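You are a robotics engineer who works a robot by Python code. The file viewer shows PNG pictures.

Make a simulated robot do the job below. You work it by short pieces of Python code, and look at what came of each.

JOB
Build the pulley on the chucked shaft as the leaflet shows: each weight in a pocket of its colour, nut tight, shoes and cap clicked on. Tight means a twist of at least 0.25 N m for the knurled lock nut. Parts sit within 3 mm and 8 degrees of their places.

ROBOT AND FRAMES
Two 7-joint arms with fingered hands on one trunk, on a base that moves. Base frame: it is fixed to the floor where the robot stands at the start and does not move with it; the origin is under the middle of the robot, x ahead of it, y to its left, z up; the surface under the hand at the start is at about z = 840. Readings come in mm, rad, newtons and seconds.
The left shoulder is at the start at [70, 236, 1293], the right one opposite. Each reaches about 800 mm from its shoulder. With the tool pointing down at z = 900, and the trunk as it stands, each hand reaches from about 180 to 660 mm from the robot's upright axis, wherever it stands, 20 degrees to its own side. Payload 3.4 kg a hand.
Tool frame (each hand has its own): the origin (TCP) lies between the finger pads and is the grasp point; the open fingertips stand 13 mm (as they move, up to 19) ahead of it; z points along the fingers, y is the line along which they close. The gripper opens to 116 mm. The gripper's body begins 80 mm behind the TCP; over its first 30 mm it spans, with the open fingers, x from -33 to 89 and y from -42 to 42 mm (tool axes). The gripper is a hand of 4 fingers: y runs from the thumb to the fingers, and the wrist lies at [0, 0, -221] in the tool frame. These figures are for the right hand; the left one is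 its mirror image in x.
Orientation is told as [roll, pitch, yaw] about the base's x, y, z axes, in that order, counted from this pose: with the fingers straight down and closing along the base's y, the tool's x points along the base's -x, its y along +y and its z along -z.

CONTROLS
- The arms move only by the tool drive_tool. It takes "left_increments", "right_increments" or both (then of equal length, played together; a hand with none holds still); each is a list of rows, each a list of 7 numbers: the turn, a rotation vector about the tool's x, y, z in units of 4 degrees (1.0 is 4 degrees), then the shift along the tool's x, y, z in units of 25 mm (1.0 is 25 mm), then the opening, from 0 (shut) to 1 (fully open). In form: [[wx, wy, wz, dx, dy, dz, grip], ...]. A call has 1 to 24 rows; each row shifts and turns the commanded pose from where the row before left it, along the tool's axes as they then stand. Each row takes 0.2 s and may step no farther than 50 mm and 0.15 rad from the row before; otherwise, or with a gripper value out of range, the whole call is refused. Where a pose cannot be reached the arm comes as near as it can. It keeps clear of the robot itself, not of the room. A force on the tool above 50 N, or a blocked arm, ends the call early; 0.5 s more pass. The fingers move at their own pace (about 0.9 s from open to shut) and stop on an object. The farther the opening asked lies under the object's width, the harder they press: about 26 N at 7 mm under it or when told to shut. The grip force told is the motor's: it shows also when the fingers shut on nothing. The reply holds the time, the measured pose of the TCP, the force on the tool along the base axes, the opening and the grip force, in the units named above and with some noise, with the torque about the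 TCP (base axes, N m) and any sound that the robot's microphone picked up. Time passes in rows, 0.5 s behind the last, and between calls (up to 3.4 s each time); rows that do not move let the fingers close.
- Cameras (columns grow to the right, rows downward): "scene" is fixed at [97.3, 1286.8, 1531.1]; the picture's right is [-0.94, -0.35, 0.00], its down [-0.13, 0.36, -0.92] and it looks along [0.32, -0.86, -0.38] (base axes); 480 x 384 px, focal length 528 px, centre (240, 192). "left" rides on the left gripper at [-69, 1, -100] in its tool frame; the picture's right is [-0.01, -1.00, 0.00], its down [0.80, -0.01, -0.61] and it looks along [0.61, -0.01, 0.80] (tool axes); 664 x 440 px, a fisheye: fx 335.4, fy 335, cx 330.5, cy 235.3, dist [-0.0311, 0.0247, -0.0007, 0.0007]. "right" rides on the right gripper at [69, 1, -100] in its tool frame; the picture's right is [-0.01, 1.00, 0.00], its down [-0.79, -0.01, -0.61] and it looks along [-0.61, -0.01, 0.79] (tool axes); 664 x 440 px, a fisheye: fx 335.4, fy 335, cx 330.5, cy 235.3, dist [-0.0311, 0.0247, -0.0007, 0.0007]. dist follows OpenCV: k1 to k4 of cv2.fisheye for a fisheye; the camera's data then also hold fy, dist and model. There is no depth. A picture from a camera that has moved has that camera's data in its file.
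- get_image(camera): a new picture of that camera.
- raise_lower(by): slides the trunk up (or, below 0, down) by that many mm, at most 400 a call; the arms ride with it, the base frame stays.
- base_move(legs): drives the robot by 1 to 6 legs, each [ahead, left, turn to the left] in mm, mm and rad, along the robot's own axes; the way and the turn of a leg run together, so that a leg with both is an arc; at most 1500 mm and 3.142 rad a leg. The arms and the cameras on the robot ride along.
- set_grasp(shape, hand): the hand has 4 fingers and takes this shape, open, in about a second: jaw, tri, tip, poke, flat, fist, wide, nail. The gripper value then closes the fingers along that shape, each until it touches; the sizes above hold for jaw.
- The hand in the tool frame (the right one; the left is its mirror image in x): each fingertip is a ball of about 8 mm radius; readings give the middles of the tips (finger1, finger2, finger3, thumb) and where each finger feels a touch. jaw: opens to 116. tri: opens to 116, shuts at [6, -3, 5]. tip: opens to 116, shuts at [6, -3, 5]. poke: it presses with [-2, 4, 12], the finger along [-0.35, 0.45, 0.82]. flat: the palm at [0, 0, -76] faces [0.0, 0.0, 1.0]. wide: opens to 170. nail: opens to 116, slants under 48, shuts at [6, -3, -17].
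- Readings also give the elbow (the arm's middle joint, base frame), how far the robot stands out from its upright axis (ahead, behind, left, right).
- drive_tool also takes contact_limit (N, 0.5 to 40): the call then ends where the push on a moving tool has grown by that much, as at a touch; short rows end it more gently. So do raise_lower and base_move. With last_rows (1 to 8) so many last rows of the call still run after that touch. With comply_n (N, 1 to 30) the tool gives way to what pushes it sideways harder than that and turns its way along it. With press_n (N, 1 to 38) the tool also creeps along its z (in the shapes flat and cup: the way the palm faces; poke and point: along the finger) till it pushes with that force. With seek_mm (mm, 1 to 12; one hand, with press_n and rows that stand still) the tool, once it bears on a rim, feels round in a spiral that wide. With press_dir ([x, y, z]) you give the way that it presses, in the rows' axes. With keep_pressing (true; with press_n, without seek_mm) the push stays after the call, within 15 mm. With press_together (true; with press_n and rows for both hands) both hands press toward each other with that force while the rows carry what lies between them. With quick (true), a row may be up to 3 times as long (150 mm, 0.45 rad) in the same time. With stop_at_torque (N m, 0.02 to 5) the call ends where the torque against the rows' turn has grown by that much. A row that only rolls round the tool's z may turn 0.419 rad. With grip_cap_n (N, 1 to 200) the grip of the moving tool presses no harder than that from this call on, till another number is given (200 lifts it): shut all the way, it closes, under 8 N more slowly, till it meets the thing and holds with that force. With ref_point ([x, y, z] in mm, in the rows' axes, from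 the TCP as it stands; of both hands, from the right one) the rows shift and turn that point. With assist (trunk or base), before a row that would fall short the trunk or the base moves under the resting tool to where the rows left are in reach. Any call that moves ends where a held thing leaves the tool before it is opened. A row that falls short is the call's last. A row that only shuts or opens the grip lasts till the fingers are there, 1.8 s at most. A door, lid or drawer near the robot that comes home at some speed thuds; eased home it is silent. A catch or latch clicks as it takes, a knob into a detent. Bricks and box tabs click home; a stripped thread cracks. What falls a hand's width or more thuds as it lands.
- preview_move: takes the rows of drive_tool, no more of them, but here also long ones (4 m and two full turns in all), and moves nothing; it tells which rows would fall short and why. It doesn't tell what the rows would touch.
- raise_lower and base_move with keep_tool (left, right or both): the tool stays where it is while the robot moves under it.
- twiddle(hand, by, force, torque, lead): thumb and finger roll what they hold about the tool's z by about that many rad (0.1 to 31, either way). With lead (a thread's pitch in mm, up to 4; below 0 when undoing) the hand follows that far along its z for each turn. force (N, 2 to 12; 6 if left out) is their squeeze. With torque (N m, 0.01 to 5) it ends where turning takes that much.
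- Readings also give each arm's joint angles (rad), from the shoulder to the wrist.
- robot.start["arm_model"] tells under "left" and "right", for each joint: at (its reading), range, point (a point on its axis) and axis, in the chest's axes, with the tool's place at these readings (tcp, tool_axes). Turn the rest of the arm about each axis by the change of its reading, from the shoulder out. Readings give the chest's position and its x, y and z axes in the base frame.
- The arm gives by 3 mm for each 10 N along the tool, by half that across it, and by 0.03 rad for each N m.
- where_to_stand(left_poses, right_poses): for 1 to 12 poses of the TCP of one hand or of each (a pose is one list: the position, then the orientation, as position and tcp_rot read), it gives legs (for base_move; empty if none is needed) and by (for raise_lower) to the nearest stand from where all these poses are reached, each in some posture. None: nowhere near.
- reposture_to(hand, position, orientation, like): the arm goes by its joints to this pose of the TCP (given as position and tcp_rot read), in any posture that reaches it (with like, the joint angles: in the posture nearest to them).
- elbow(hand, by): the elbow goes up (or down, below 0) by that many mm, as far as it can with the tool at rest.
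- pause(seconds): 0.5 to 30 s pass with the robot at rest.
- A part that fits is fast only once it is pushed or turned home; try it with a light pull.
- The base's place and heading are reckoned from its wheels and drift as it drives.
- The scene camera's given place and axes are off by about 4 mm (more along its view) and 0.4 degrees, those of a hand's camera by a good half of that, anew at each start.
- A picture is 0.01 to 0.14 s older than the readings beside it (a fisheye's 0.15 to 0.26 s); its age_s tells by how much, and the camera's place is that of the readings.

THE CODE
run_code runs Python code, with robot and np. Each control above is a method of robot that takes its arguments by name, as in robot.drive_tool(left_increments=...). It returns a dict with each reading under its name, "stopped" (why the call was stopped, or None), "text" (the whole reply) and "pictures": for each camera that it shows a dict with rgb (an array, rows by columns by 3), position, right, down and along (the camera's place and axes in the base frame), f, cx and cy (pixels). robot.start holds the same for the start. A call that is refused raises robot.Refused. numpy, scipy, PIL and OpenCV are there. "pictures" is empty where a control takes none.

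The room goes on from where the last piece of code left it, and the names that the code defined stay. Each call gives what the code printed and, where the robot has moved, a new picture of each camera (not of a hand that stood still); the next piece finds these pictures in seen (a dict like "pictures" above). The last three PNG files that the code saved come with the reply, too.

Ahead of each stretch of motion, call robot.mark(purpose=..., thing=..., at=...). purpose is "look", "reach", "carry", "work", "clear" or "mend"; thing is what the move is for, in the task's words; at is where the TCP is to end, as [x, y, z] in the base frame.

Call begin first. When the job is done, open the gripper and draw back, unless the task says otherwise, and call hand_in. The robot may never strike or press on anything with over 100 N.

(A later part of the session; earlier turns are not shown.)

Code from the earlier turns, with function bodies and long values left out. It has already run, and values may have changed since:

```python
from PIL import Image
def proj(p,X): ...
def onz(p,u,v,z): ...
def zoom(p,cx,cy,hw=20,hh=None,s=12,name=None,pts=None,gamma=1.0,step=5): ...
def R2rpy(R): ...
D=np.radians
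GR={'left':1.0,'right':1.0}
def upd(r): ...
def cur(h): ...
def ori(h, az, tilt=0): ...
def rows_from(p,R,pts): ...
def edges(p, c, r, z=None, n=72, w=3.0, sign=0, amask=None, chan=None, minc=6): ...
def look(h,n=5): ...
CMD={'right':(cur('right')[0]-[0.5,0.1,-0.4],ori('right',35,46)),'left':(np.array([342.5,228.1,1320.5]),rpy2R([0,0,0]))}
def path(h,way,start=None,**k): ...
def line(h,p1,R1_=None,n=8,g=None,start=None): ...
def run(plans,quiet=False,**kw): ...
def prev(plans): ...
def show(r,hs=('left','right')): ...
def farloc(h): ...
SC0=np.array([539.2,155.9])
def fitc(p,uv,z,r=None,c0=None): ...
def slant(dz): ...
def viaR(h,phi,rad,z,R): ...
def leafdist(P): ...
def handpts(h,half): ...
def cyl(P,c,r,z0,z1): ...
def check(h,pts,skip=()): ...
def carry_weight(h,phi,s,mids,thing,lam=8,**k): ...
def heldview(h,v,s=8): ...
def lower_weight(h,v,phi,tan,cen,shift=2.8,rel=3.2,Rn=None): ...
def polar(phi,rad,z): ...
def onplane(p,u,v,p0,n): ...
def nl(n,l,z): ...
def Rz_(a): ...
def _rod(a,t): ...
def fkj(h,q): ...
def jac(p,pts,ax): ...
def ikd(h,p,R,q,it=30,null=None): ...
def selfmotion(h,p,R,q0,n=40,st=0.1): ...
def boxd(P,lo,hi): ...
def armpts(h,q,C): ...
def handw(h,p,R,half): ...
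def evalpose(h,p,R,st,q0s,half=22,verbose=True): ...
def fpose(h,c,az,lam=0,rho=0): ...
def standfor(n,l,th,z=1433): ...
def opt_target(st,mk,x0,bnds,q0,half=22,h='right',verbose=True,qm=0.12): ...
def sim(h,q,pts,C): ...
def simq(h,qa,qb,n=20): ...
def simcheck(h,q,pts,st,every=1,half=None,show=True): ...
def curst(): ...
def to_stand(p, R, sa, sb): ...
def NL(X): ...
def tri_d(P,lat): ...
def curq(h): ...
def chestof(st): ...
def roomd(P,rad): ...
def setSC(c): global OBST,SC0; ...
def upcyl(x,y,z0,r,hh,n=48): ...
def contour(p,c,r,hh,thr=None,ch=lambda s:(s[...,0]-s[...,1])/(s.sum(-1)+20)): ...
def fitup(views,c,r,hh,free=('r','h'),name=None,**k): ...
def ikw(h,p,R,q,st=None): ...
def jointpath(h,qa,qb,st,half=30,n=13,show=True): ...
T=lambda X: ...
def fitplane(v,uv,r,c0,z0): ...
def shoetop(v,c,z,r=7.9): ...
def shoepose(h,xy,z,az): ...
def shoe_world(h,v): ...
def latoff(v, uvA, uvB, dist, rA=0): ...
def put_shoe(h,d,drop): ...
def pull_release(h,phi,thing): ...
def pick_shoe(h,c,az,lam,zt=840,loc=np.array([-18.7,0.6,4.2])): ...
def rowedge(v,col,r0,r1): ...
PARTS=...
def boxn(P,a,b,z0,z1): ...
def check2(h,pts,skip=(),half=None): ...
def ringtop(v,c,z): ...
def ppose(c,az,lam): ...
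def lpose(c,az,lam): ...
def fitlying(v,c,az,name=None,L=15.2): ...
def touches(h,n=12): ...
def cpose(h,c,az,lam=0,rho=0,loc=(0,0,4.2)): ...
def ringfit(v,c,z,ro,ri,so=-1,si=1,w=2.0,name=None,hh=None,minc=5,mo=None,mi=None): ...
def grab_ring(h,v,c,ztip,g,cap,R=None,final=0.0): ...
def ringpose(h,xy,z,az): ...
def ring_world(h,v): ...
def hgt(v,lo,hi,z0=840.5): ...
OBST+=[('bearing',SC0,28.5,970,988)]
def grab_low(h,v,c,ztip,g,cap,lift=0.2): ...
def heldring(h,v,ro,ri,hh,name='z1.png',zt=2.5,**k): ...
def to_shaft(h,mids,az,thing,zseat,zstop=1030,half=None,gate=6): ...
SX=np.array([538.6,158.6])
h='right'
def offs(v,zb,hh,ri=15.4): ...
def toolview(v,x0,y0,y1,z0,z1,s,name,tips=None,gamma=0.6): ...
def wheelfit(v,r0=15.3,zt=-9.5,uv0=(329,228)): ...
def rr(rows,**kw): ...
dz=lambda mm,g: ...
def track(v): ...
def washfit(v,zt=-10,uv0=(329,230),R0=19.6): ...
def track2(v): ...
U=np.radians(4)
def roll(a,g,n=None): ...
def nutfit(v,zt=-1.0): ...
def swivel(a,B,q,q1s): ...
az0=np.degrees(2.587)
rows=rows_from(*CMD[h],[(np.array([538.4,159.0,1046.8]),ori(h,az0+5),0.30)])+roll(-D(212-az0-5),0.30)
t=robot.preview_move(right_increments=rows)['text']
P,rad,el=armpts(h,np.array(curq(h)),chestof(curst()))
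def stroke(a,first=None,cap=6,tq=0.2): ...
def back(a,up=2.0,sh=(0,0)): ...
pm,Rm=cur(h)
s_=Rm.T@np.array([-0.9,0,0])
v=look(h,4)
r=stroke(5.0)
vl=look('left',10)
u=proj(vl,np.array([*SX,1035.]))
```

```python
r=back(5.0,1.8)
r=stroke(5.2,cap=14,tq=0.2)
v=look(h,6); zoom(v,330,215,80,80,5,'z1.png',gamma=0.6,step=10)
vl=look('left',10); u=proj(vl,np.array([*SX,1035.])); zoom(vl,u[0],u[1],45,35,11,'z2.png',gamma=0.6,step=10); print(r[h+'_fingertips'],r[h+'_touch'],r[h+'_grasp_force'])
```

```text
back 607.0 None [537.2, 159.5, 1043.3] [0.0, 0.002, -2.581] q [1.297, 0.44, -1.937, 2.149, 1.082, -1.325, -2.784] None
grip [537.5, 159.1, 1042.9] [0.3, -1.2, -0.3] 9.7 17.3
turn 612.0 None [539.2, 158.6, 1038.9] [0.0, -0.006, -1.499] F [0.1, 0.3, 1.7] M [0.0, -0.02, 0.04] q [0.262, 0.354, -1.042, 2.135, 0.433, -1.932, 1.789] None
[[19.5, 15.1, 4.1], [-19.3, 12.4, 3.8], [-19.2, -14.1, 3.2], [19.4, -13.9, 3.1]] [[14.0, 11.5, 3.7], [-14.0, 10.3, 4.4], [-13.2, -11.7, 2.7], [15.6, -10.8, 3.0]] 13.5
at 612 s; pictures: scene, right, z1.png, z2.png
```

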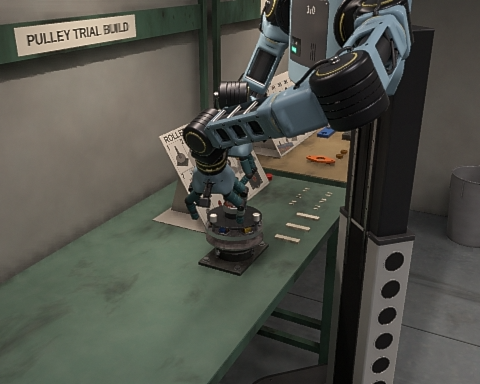

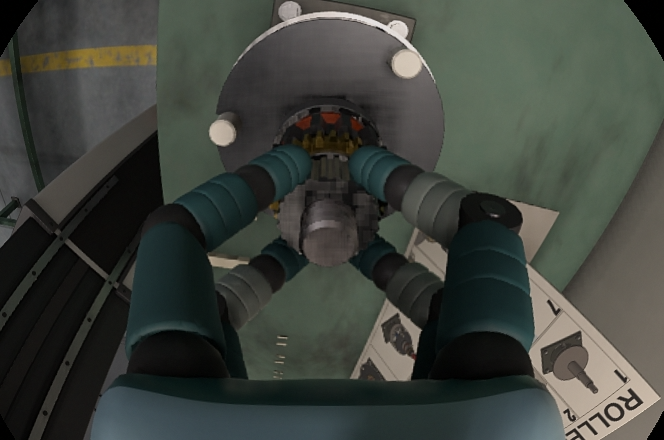

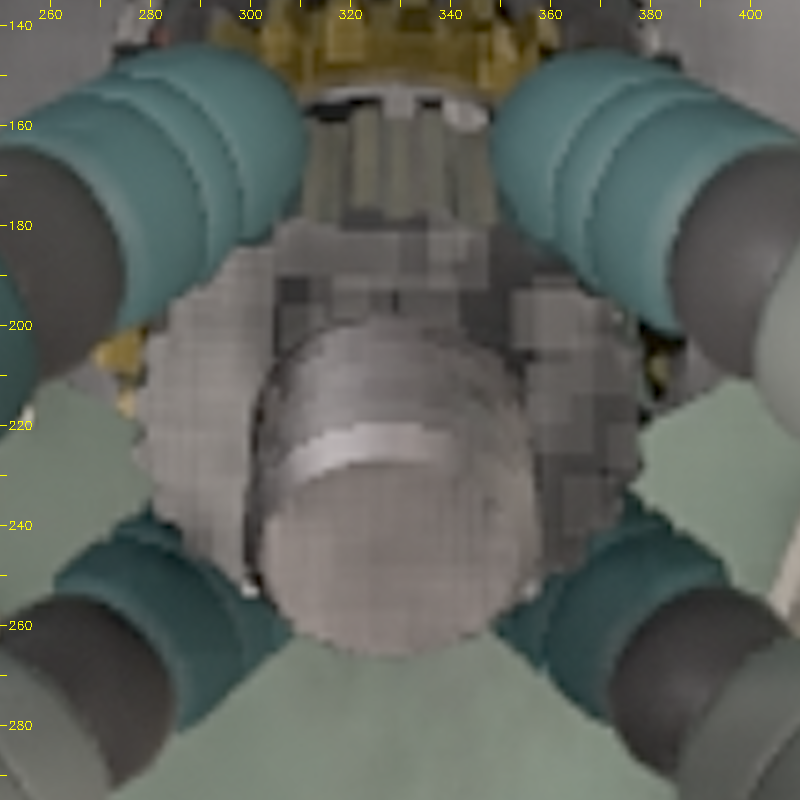

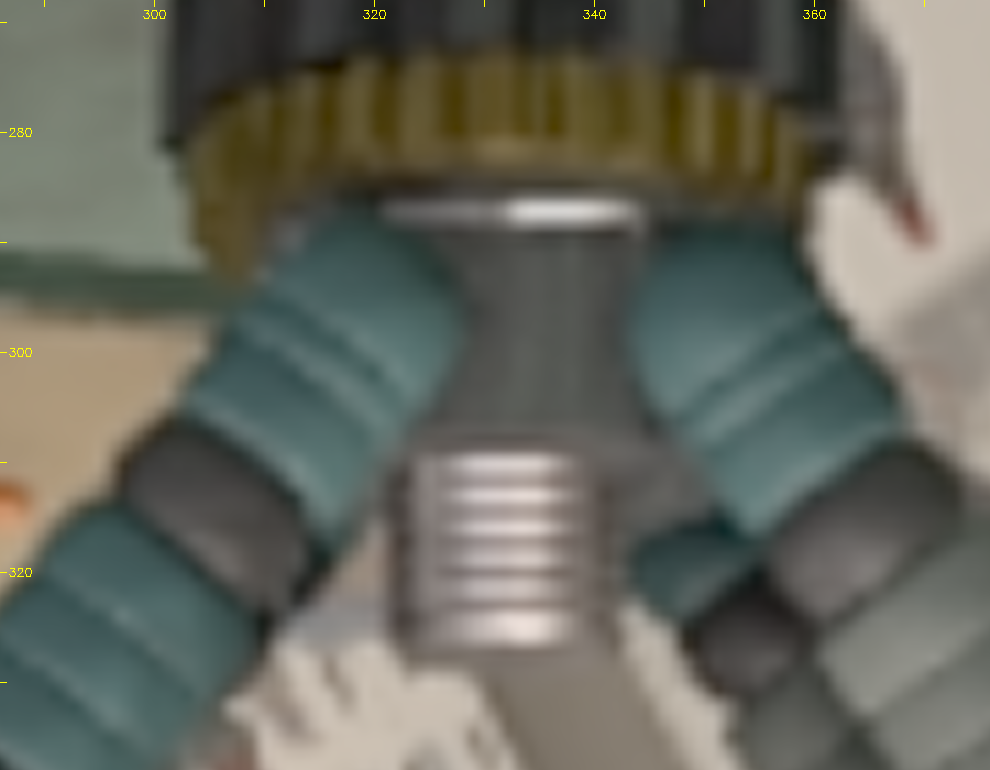

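```python
rows=[[0,0,0.09/U,0,0,0,0]]*9
t=robot.preview_move(right_increments=rows)['text']; assert 'every row' in t,t[:200]
r=upd(robot.drive_tool(right_increments=rows,stop_at_torque=0.35,grip_cap_n=16)); show(r,('right',))
```

```text
right pos [538.7, 158.2, 1038.5] rot [0.001, -0.005, -2.312] F [1.1, -2.1, 0.5] M [0.03, -0.02, 0.06] w 16.9 gf 15.6
   tips [[19.2, 14.2, 4.4], [-19.3, 12.4, 3.8], [-19.2, -14.1, 3.2], [20.2, -13.1, 3.0]] q [0.072, 0.229, -0.888, 2.133, 0.218, -1.995, 2.396] elbow [556.2, -130.0, 1163.5]
    {'stopped': None, 'clock': 614.3, 'right_touch': [[13.2, 11.2, 4.3], [-13.9, 9.9, 4.7], [-14.2, -10.9, 3.0], [16.7, -10.8, 2.6]], "right joints allow a turn about the tool's z of": [1.047, -6.283], 'robot x, y, heading': [297.1, 21.3, 0.67], 'chest position': [300.2, 21.9, 1432.2]}
at 614 s; pictures: scene, right
```

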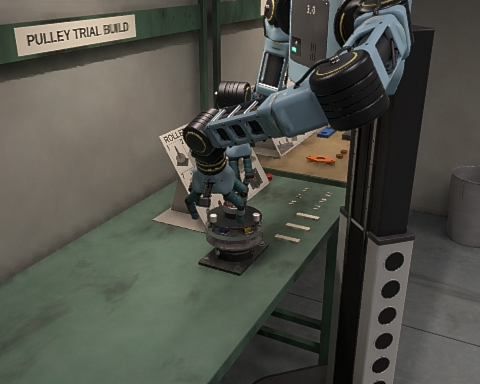

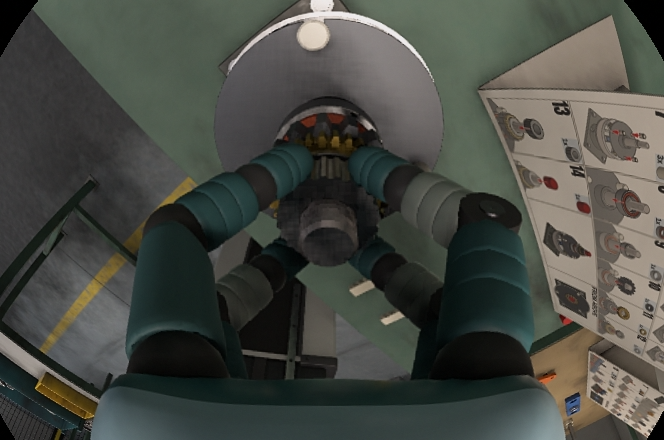

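```python
r=back(5.0,1.8)
r=upd(robot.drive_tool(right_increments=[[0,0,0,0,0,0,0.0]]*3,grip_cap_n=16)); print('grip',r[h+'_position'],r[h+'_wrist_force'],r[h+'_moment'],r[h+'_grasp_force'],r[h+'_width'])
rows=[[0,0,0.08/U,0,0,0,0]]+[[0,0,0.145/U,0,0,0.058/25,0]]*23
t=robot.preview_move(right_increments=rows)['text']; assert 'every row' in t,t[:200]
r=upd(robot.drive_tool(right_increments=rows,stop_at_torque=0.3)); GR[h]=0; show(r,('right',))
vl=look('left',10); u=proj(vl,np.array([*SX,1035.])); zoom(vl,u[0],u[1],45,35,11,'z2.png',gamma=0.6,step=10);
```

```text
back 617.9 None [538.0, 159.0, 1040.4] [0.0, 0.001, 2.692] q [1.121, 0.487, -1.787, 2.145, 1.0, -1.452, -1.854] None
grip [538.3, 158.8, 1039.6] [-0.1, 0.9, 0.3] [0.02, 0.01, 0.03] 11.2 18.0
right pos [538.7, 159.2, 1039.2] rot [-0.007, -0.001, -0.2] F [-0.4, 0.6, 2.2] M [0.02, 0.01, -0.05] w 14.5 gf 16.4
   tips [[19.0, 10.7, 3.2], [-19.5, 10.8, 2.7], [-18.8, -11.0, 3.1], [20.1, -11.0, 3.1]] q [0.569, 0.469, -1.304, 2.135, 0.689, -1.789, 0.737] elbow [674.5, -108.7, 1219.9]
    {'stopped': 'stopped in row 22 (right hand): the torque grew by the amount asked; the commanded pose is now the measured one', 'clock': 624.5, 'right_touch': [[14.6, 10.8, 8.3], [-14.7, 11.3, 8.0], [-14.2, -10.7, 7.7], [15.7, -11.4, 7.5]], "right joints allow a turn about the tool's z of": [3.142, -4.189], 'robot x, y, heading': [297.1, 21.3, 0.67], 'chest position': [301.1, 23.3, 1431.0]}
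at 624 s; pictures: scene, right, z2.png
```

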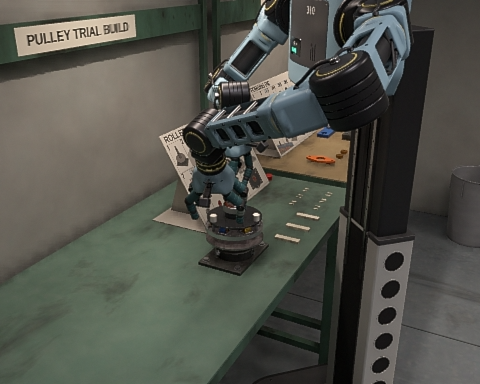

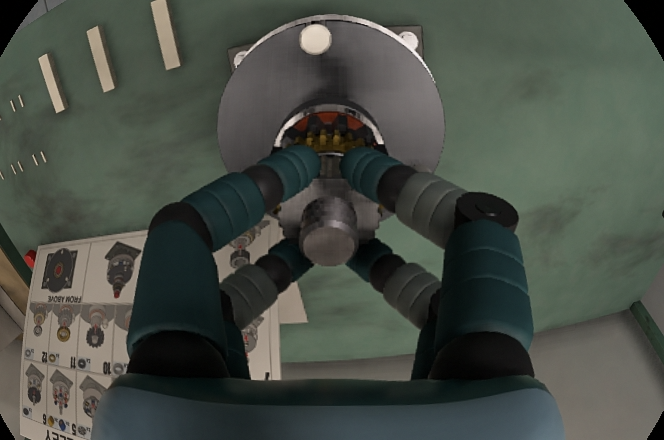

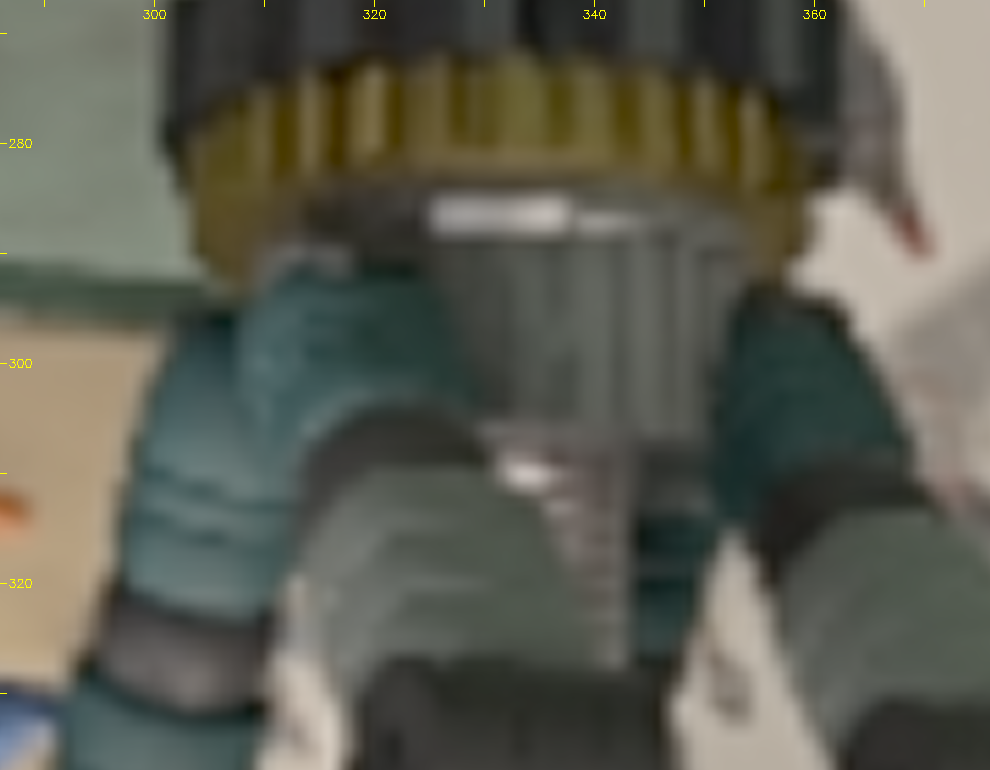

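```python
for k in range(6):
    r=upd(robot.drive_tool(right_increments=[[0,0,0.02/U,0,0,0,0]]*2,stop_at_torque=0.6))
    print(r['clock'],r['stopped'],r[h+'_tcp_rot'][2],'M',r[h+'_moment'],'F',r[h+'_wrist_force'],r.get('heard'))
    if r['stopped'] or r[h+'_moment'][2]>0.40: break
r=upd(robot.pause(seconds=0.5)); print(r[h+'_moment'],r[h+'_fingertips'],r[h+'_touch'])
v=look(h,6); zoom(v,330,215,80,80,5,'z1.png',gamma=0.6,step=10);
```

```text
625.2 None -0.226 M [0.03, 0.0, 0.26] F [0.7, 1.1, 2.1] None
625.9 None -0.266 M [0.03, 0.0, 0.4] F [0.7, 0.9, 1.4] None
626.7 None -0.306 M [0.0, -0.01, 0.39] F [1.0, 0.4, 1.1] None
627.6 None -0.345 M [0.02, -0.02, 0.4] F [1.3, -0.3, 0.5] None
628.5 None -0.385 M [0.0, 0.0, 0.44] F [-0.1, 0.5, 0.5] None
[0.01, -0.02, 0.36] [[19.0, 10.7, 3.2], [-19.5, 10.8, 2.7], [-18.8, -11.0, 3.1], [18.2, -11.2, 3.0]] [[15.0, 11.2, 9.7], [-15.5, 11.2, 7.1], [-14.6, -10.3, 9.8], [16.1, -11.6, 7.8]]
at 629 s; pictures: scene, right, z1.png
```

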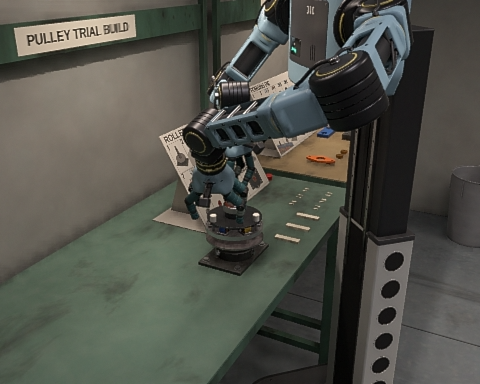

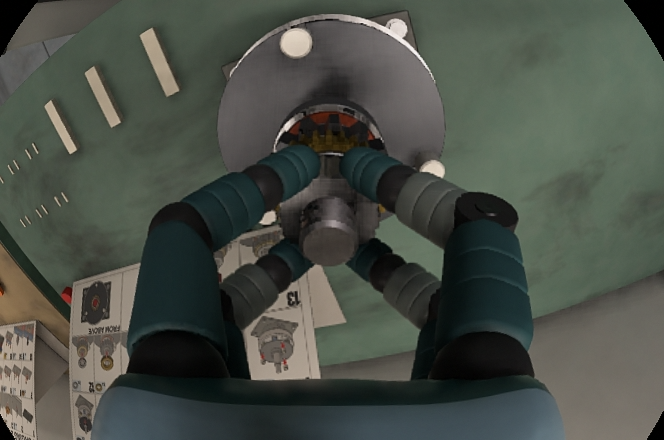

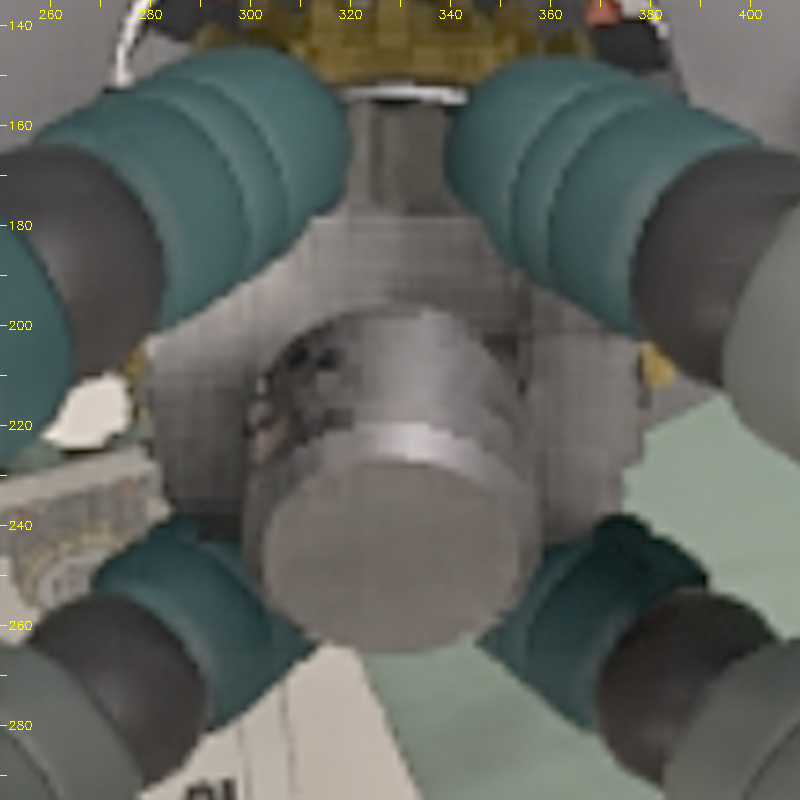

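```python
r=upd(robot.drive_tool(right_increments=[[0,0,0,0,0,0,0.24],[0,0,-0.12/U,0,0,-2.8/25,0.24],[0,0,0,0,0,0,0.0],[0,0,0,0,0,0,0.0],[0,0,0,0,0,0,0.0]],grip_cap_n=15)); print('grip',r[h+'_position'],r[h+'_wrist_force'],r[h+'_moment'],r[h+'_grasp_force'],r[h+'_fingertips'],r[h+'_touch'])
va=look(h,8); la=look('left',10)
for k in range(5):
    r=upd(robot.drive_tool(right_increments=[[0,0,0.025/U,0,0,0,0]]*2,stop_at_torque=0.6))
    print(r['clock'],r['stopped'],r[h+'_tcp_rot'][2],'M',r[h+'_moment'],'F',r[h+'_wrist_force'],r[h+'_grasp_force'],[t and t[2] for t in r[h+'_touch']],r.get('heard'))
    if r['stopped'] or r[h+'_moment'][2]>0.40: break
v=look(h,8); vl=look('left',10); u=proj(vl,np.array([*SX,1035.]))
Image.fromarray(np.hstack([zoom(la,u[0],u[1],32,28,8,gamma=0.6,step=10),zoom(vl,u[0],u[1],32,28,8,gamma=0.6,step=10)])).save('z2.png')
Image.fromarray(np.hstack([zoom(va,330,205,65,65,4,gamma=0.6,step=10),zoom(v,330,205,65,65,4,gamma=0.6,step=10)])).save('z1.png')
```

```text
grip [538.6, 158.2, 1041.4] [0.3, -1.9, -0.2] [0.01, -0.01, -0.05] 10.4 [[18.3, 16.7, 4.1], [-19.1, 15.4, 3.3], [-20.0, -14.5, 3.7], [18.8, -15.1, 3.7]] [[14.8, 12.3, 4.1], [-14.6, 11.4, 3.4], [-14.8, -11.7, 3.6], [14.2, -11.4, 4.6]]
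632.8 None -0.324 M [0.02, -0.03, 0.13] F [-0.3, 0.0, 0.4] 15.3 [3.9, 3.3, 3.7, 3.6] None
633.7 None -0.373 M [0.0, -0.02, 0.28] F [1.1, -1.8, -0.3] 15.0 [3.9, 3.9, 3.4, 4.4] None
634.6 None -0.417 M [0.0, 0.02, 0.36] F [1.7, -3.3, -0.3] 14.6 [4.0, 4.3, 3.5, 4.5] None
635.6 None -0.464 M [-0.02, 0.02, 0.42] F [0.6, -2.3, 0.0] 14.9 [3.0, 4.3, 3.9, 3.8] None
at 636 s; pictures: scene, right, z2.png, z1.png
```

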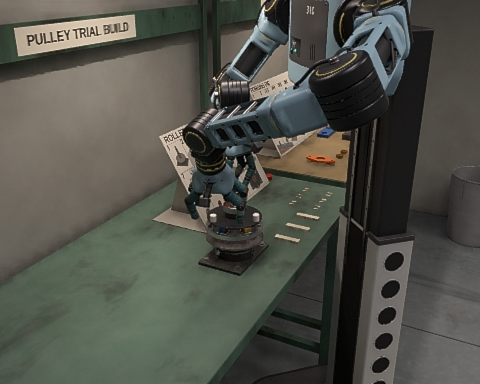

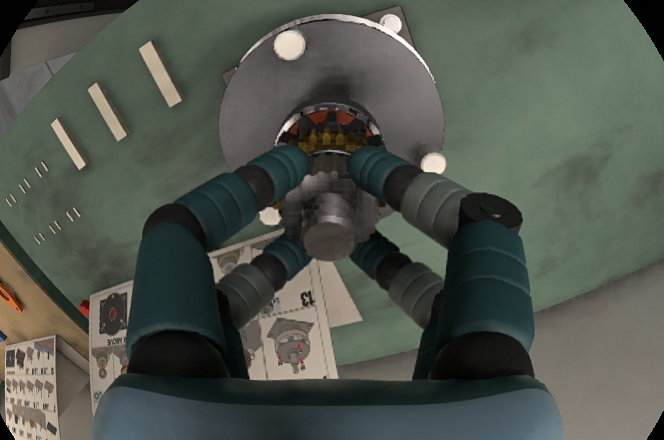

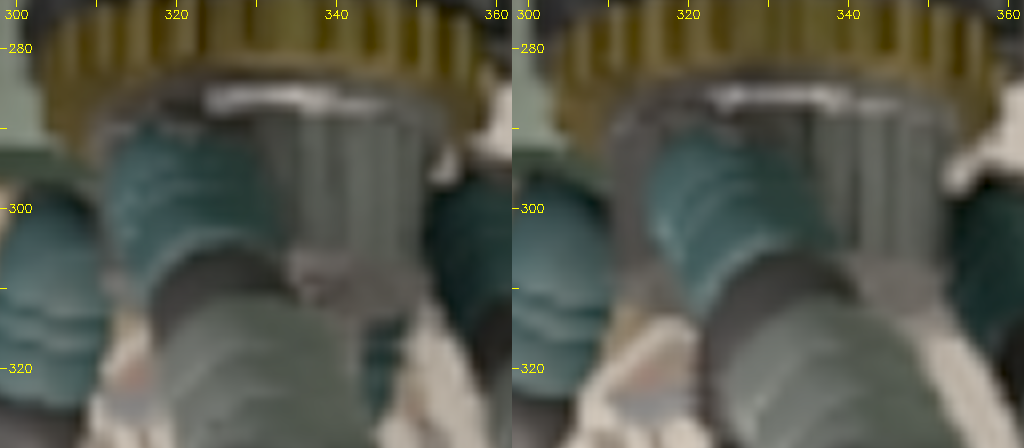

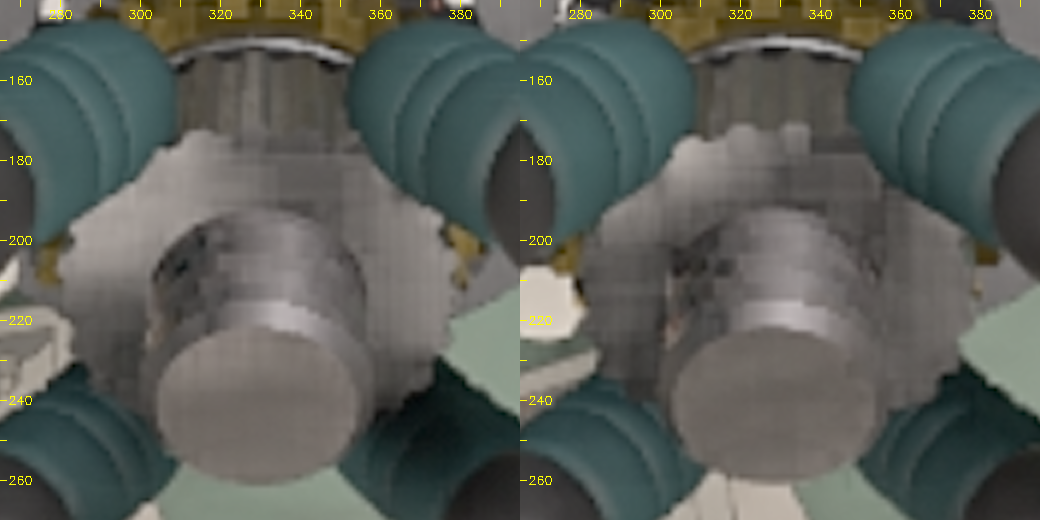

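```python
OBST.append(('nut',np.array(SC0),19.5,1025,1041))
cc=np.array([621,-387,852.])
PC=PARTS.pop('cap',None)
for az in (-30,0,30,60,90,120,150,174,200,230,270):
    o=[]
    for xx in (19,-19):
        R_=ori(h,az); p_=cc-R_@np.array([xx,0.3,4.4]); d=roomd(*handw(h,p_,R_,33)); o.append({k:round(x) for k,x in d.items() if x<60})
    print(az,o)
```

```text
-30 [{'leaf': -10}, {'leaf': -10, 'gus': 57}]
0 [{'leaf': -6}, {'leaf': -6}]
30 [{'leaf': -11, 'gus': 53}, {'leaf': 9}]
60 [{'leaf': -6}, {'leaf': 26}]
90 [{'leaf': -9}, {'leaf': 25}]
120 [{'leaf': -11, 'gus': 55}, {'leaf': 9}]
150 [{'leaf': -10, 'gus': 56}, {'leaf': -10}]
174 [{'leaf': -9}, {'leaf': -9}]
200 [{'leaf': 1}, {'leaf': -11, 'gus': 52}]
230 [{'leaf': -2, 'gus': 53}, {'leaf': -10, 'gus': 18}]
270 [{'leaf': 16, 'gus': 54}, {'leaf': -10, 'gus': 26}]
at 636 s; pictures: none, as the robot has not moved
```

```python
s=look('scene',6); zoom(s,290,150,60,60,7,'z1.png',gamma=0.8,step=10)
print(farloc(h),[onz(s,*q,839).round() for q in ((263,153),(281,157),(320,160),(345,165))])
CMD[h]=cur(h); p,R=CMD[h]; azc=np.degrees(R2rpy(R)[2]); R=ori(h,azc); print(azc)
pe,Re=fpose(h,cc+[0,0,42],75); print(pe)
way=[(p+[0,0,20],R,0.42),(p+[58,-29,22],R,0.42),(np.array([596,60,1035.]),ori(h,-10),0.42),(np.array([566,-40,965.]),ori(h,15),0.4),(np.array([550,-180,925.]),ori(h,45),0.4),(np.array([560,-330,912.]),ori(h,70),0.4),(np.array([580,-395,905.]),Re,0.4),(pe,Re,0.4)]
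g0=GR[h]; GR[h]=0.36
pts=path(h,way,step=38,blend=14); GR[h]=g0
check2(h,pts); qs=simcheck(h,curq(h),pts,curst())
for x,q in zip(pts,qs): print(x[0].round(),round(x[2],2),q.round(2))
r0=prev({h:pts[:24]})
```

```text
[-19.    0.    4.5] [array([ 734., -669.,  839.]), array([ 651., -646.,  839.]), array([ 496., -663.,  839.]), array([ 393., -638.,  839.])]
-26.585241694070202
[ 616.08243814 -405.3525907   898.5       ]
near 21 {'shaft': (16.8, 0), 'gold': (24.1, 0), 'washer': (23.9, 0), 'nut': (11.6, 0)}
21 {'Hleaf': (26, 17), 'Hshaft': (17, 0), 'lim': (9, 6), 'err': (-1, 16)} q end [-0.01  1.61 -1.82  1.64 -1.48 -0.26  0.82] el [ 665. -341. 1414.]
[ 542.  157. 1058.] 0.42 [ 0.52  0.46 -1.21  2.18  0.68 -1.87  0.96]
[ 571.  142. 1063.] 0.42 [ 0.52  0.56 -1.15  2.22  0.73 -1.84  0.91]
[ 596.  123. 1061.] 0.42 [ 0.51  0.68 -1.11  2.25  0.77 -1.79  0.83]
[ 596.   94. 1049.] 0.42 [ 0.47  0.8  -1.14  2.32  0.76 -1.71  0.71]
[ 596.   64. 1036.] 0.42 [ 0.43  0.92 -1.18  2.38  0.73 -1.62  0.59]
[ 589.   35. 1018.] 0.42 [ 0.38  1.02 -1.23  2.41  0.66 -1.52  0.47]
[580.   7. 998.] 0.41 [ 0.33  1.1  -1.3   2.42  0.57 -1.41  0.37]
[572. -21. 978.] 0.4 [ 0.28  1.18 -1.37  2.41  0.48 -1.3   0.27]
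[565. -51. 962.] 0.4 [ 0.23  1.25 -1.43  2.4   0.39 -1.19  0.17]
[561. -84. 952.] 0.4 [ 0.19  1.33 -1.49  2.39  0.31 -1.08  0.08]
[ 557. -118.  943.] 0.4 [ 0.14  1.41 -1.54  2.37  0.21 -0.98 -0.01]
[ 553. -151.  933.] 0.4 [ 0.1   1.46 -1.59  2.33  0.11 -0.87 -0.07]
[ 551. -184.  925.] 0.4 [ 0.06  1.51 -1.63  2.28  0.   -0.77 -0.12]
[ 553. -220.  922.] 0.4 [ 0.02  1.57 -1.67  2.23 -0.12 -0.66 -0.14]
[ 555. -256.  918.] 0.4 [-0.01  1.61 -1.7   2.16 -0.26 -0.57 -0.12]
[ 557. -292.  915.] 0.4 [-0.04  1.63 -1.74  2.07 -0.44 -0.49 -0.05]
[ 560. -328.  912.] 0.4 [-0.05  1.63 -1.78  1.98 -0.67 -0.42  0.07]
[ 570. -362.  909.] 0.4 [-0.05  1.63 -1.82  1.86 -0.93 -0.37  0.29]
[ 584. -394.  904.] 0.4 [-0.04  1.62 -1.85  1.74 -1.22 -0.34  0.55]
[ 606. -402.  900.] 0.4 [-0.02  1.62 -1.83  1.67 -1.39 -0.28  0.73]
[ 616. -405.  898.] 0.4 [-0.01  1.61 -1.82  1.64 -1.48 -0.26  0.82]
every row is in reach
right fingertips at the last pose, as now bent (base frame): [[589.0, -419.0, 894.0], [599.0, -382.0, 893.0], [627.0, -390.0, 893.0], [617.0, -427.0, 893.0]]
at 636 s; pictures: scene, z1.png
```

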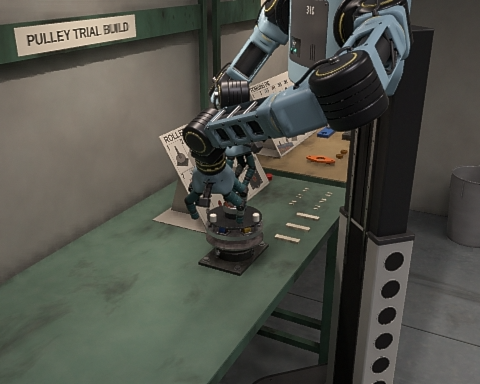

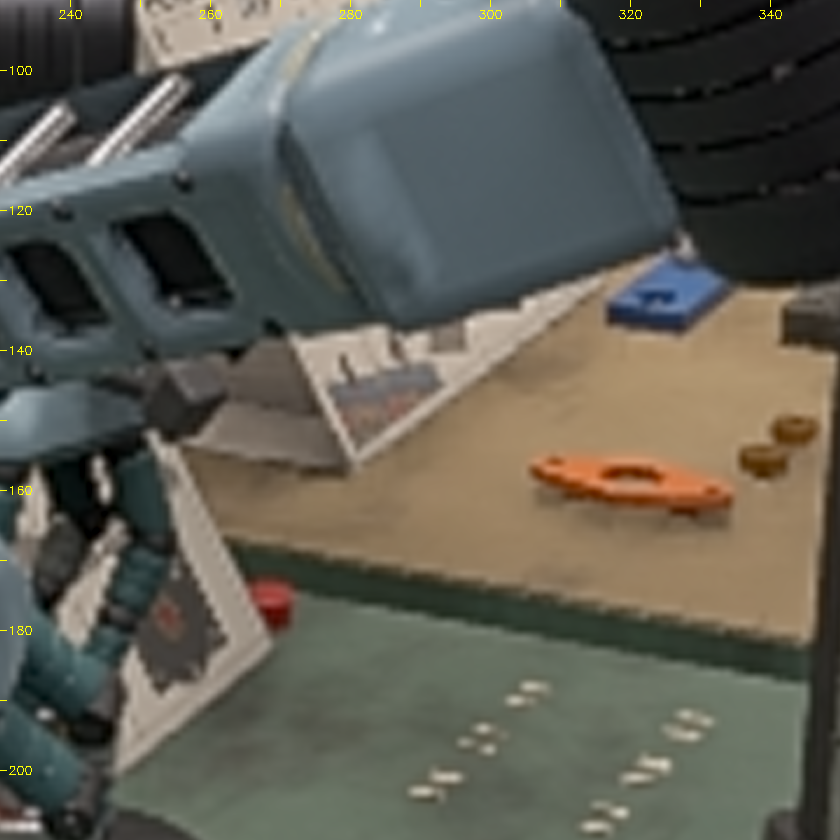

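```python
robot.mark(purpose='clear',thing='knurled lock nut',at=list(p+[58,-29,22]))
r=run({h:[(p,R,0.36)]*2},quiet=True,grip_cap_n=8); print(r['stopped'],r.get(h+'_touch'))
robot.mark(purpose='reach',thing='red cap',at=list(fpose(h,cc,75)[0]))
r=run({h:pts})
v=look(h,10); vl=look('left',12)
u=proj(v,cc); zoom(v,u[0],u[1],50,50,8,'z1.png',gamma=0.7,step=10)
u=proj(vl,np.array([*SX,1030.])); zoom(vl,u[0],u[1],45,40,11,'z2.png',gamma=0.6,step=10);
```

```text
None None
right pos [608.1, -403.6, 895.8] rot [0.0, 0.0, 1.292] F [-0.8, -0.5, 0.2] M [0.03, 0.02, 0.0] w 46.8 gf 0.0
   tips [[19.3, 31.0, 4.2], [-19.3, 31.1, 4.6], [-18.5, -31.3, 4.4], [18.3, -30.9, 5.5]] q [-0.115, 1.595, -1.737, 1.646, -1.401, -0.286, 0.768] elbow [665.7, -340.1, 1409.6]
    {'stopped': None, 'clock': 642.8, "right joints allow a turn about the tool's z of": [2.094, -3.665], 'robot x, y, heading': [297.1, 21.3, 0.67], 'chest position': [300.6, 20.7, 1431.1]}
   err right [-8.   1.8 -2.7] [ 0.     0.    -0.017]
at 643 s; pictures: scene, right, z1.png, z2.png
```

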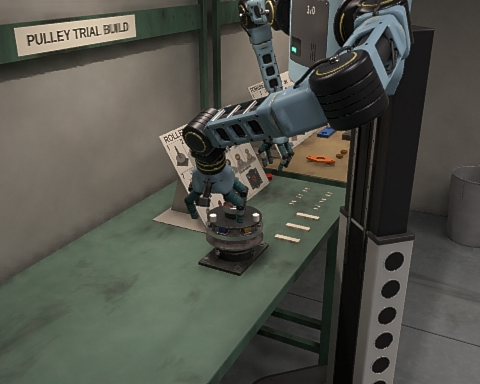

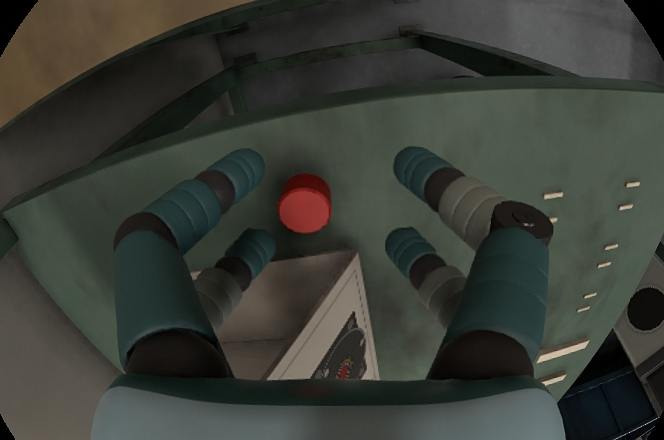

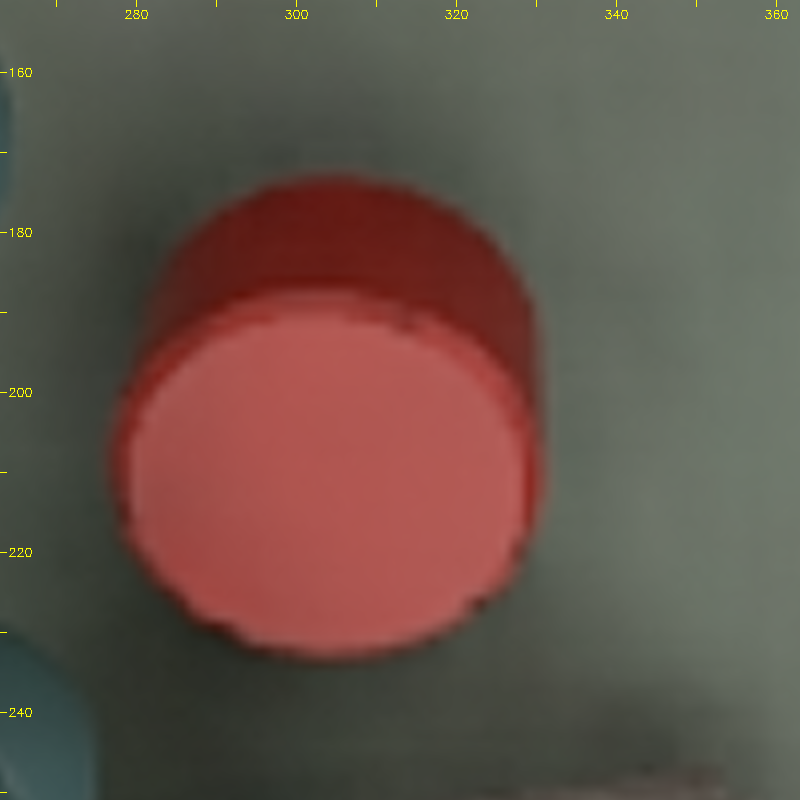

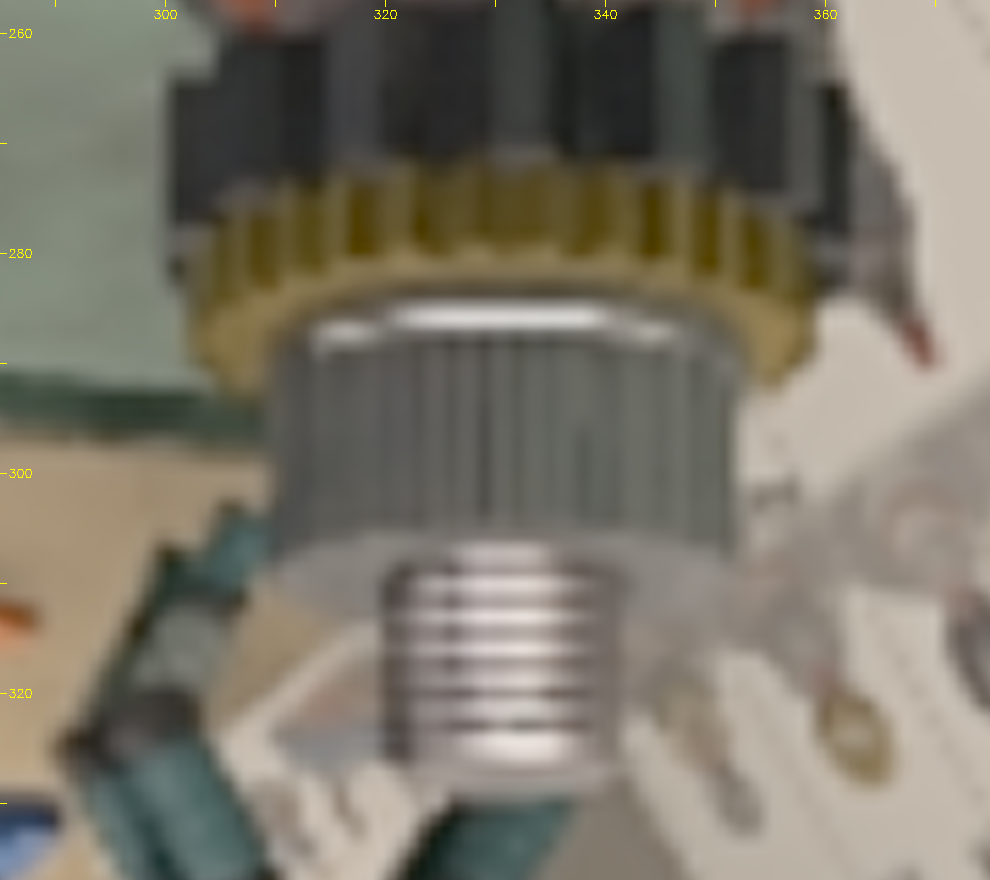

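```python
CMD[h]=(cur(h)[0].copy(),ori(h,np.degrees(1.292)))
fw=74.0
for z in (853,855,857):
    c0=onz(v,304,211,z)
    uv=edges(v,c0,13,w=1.2,chan=(0,1,1),sign=-1,minc=3); f=fitc(v,uv,z,None,c0[:2]); 
    uv=edges(v,(*f[0][:2],z-1),14,w=1.5,chan=(1,-1,0),sign=-1,minc=3,amask=lambda a:np.cos(D(a-fw))>-0.1); f2=fitc(v,uv,z-1,None,c0[:2]); print(z,f,f2)
for z in (837,839,841):
    c0=onz(v,305.5,193,z); uv=edges(v,c0,14,w=2,chan=(1,-1,0),sign=-1,minc=3,amask=lambda a:np.cos(D(a-fw))<-0.2); print('foot',z,fitc(v,uv,z,None,c0[:2]))
```

```text
853 (array([ 627.62, -382.82,   12.97]), np.float64(0.12), 59) (array([ 627.65, -382.72,   13.98]), np.float64(0.09), 38)
855 (array([ 627.08, -384.03,   12.83]), np.float64(0.15), 67) (array([ 627.09, -383.92,   13.78]), np.float64(0.09), 38)
857 (array([ 626.52, -385.25,   12.67]), np.float64(0.18), 65) (array([ 626.54, -385.17,   13.62]), np.float64(0.09), 38)
foot 837 (array([ 627.24, -383.62,   13.83]), np.float64(0.04), 31)
foot 839 (array([ 626.7 , -384.77,   13.59]), np.float64(0.04), 29)
foot 841 (array([ 626.23, -385.97,   13.38]), np.float64(0.05), 20)
at 643 s; pictures: none, as the robot has not moved
```

```python
p,R=CMD[h]; pm,Rm=v['tcp']
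d=np.array([627.2,-383.7,848.0])-(pm+Rm@np.array([-19,0.4,4.4])); print(d)
g=0.36
pts=line(h,p+d*[1,1,0]+[0,0,-22],n=2,g=g); pts+=[(*x[:2],g) for x in line(h,p+d+[0,0,5],n=2,start=pts[-1][:2])]; pts+=[(*x[:2],g) for x in line(h,p+d+[0,0,-3],n=5,start=pts[-1][:2])]
check2(h,pts,skip=('table',))
r=run({h:pts},contact_limit=2.5)
v=look(h,10)
def capfit(v,ztab,H=17.6,c=None):
    p,Rm=v['tcp']; fwv=-Rm[:2,0]; fw=np.degrees(np.arctan2(fwv[1],fwv[0])); c0=p+Rm@np.array([-19,0.4,ztab]); z=c0[2]; o=[]
    for zz,kw in ((z,dict(amask=lambda a:np.cos(D(a-fw))<-0.3)),(z+H-1,dict(amask=lambda a:np.cos(D(a-fw))>-0.1))):
        cq=c0[:2]
        for w in (3,1.5):
            uv=edges(v,(*cq,zz),13.9,w=w,chan=(1,-1,0),sign=-1,minc=3,**kw); f=fitc(v,uv,zz,None,cq); cq=f[0][:2]
        print(f,'tool',(Rm.T@(np.array([*cq,zz])-p)).round(2))
capfit(v,13.9); zoom(v,330,235,80,70,6,'z1.png',gamma=0.7,step=10);
```

```text
[ 14.25578057   1.52356024 -43.4       ]
near 9 {}
right pos [622.4, -402.1, 854.1] rot [-0.003, -0.003, 1.294] F [0.3, 0.7, -0.4] M [0.03, 0.0, 0.01] w 42.9 gf 0.1
   tips [[19.4, 29.3, 4.2], [-19.1, 28.7, 4.4], [-19.1, -29.8, 3.9], [19.2, -28.8, 3.9]] q [-0.099, 1.452, -1.71, 1.461, -1.517, -0.248, 0.909] elbow [659.9, -339.9, 1373.4]
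    {'stopped': "stopped in row 9 (right hand): the force on the tool changed by as much as was asked; the commanded pose now lies on the row's line, as far along as the tool got", 'clock': 646.1, "right joints allow a turn about the tool's z of": [2.094, -3.84], 'robot x, y, heading': [297.1, 21.3, 0.67], 'chest position': [300.9, 20.5, 1431.0]}
   err right [ 0. -0.  0.] [ 0.002 -0.004  0.002]
(array([ 627.73, -386.51,   13.66]), np.float64(0.07), 29) tool [-16.41  -0.83  13.9 ]
(array([ 627.46, -387.13,   13.56]), np.float64(0.07), 38) tool [-15.79  -0.78  -2.71]
at 646 s; pictures: scene, right, z1.png
```

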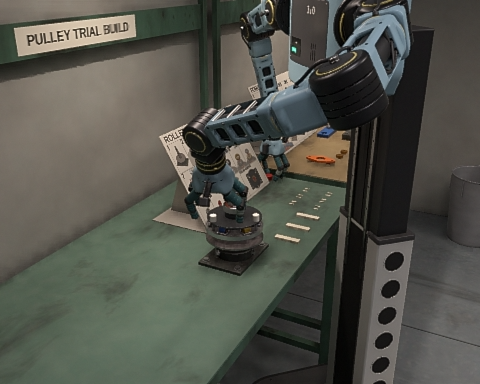

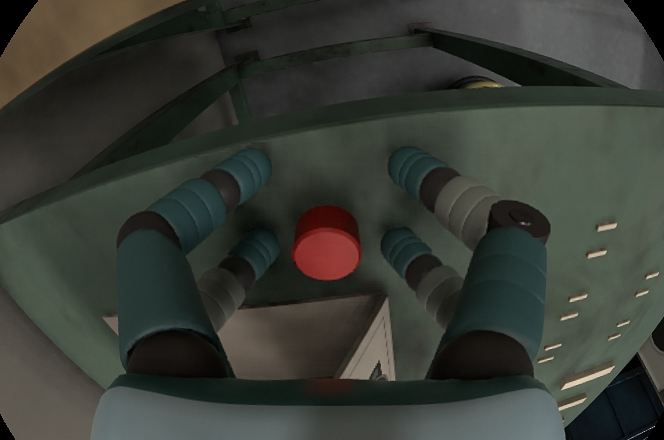

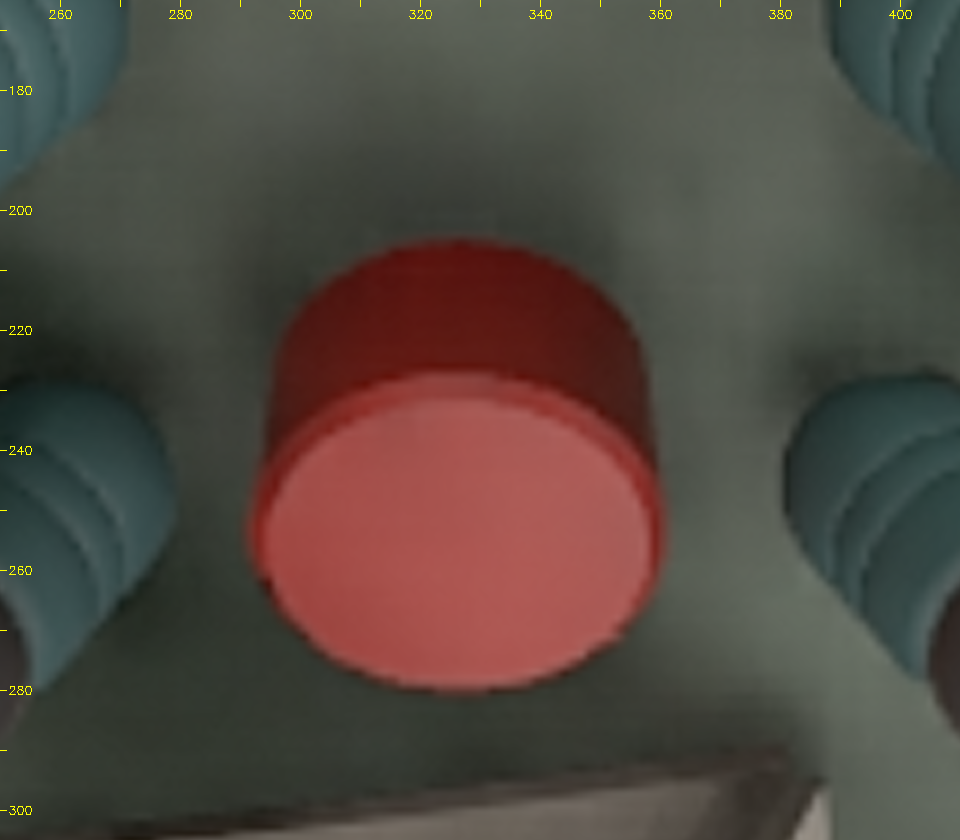

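```python
p,R=CMD[h]
p1=p+R@np.array([1.0,-1.2,-2.6])
r=run({h:[(p1,R,0.30),(p1,R,0.27)]},quiet=True); print(cur(h)[0],p1)
v=look(h,6); capfit(v,18.0)
r=run({h:[(p1,R,0.0)]*3},grip_cap_n=8)
v=look(h,8); capfit(v,18.0); zoom(v,330,235,80,70,6,'z1.png',gamma=0.7,step=10);
```

```text
[ 623.3 -403.7  855.3] [ 623.23424677 -403.36806552  856.7       ]
(array([ 627.8 , -385.65,   13.87]), np.float64(0.05), 29) tool [-18.54   0.69  18.  ]
(array([ 627.66, -386.16,   13.86]), np.float64(0.07), 38) tool [-18.06   0.61   1.4 ]
right pos [623.3, -403.7, 855.3] rot [-0.005, -0.003, 1.294] F [0.1, 0.0, 0.9] M [0.03, 0.0, 0.02] w 3.7 gf 7.8
   tips [[18.4, 8.4, 4.2], [-18.4, 19.3, 3.4], [-19.2, -18.8, 5.2], [17.6, -2.9, 3.8]] q [-0.101, 1.459, -1.712, 1.464, -1.534, -0.25, 0.927] elbow [659.3, -337.5, 1372.4]
    {'stopped': None, 'clock': 649.2, 'left_mean force': [0.04, -0.11, -0.04], 'right_mean force': [-0.09, -0.07, 0.26], 'right_touch': [None, [-18.7, 13.5, 3.7], [-19.3, -13.1, 4.8], None], "right joints allow a turn about the tool's z of": [2.094, -3.84], 'robot x, y, heading': [297.1, 21.3, 0.67], 'chest position': [300.7, 20.7, 1431.1]}
   err right [ 0.1 -0.3 -1.4] [ 0.002 -0.006  0.002]
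(array([ 627.39, -385.2 ,   13.91]), np.float64(0.04), 29) tool [-18.86   1.21  18.  ]
(array([ 627.37, -385.16,   13.52]), np.float64(0.12), 38) tool [-18.94   1.16   1.4 ]
at 649 s; pictures: scene, right, z1.png
```

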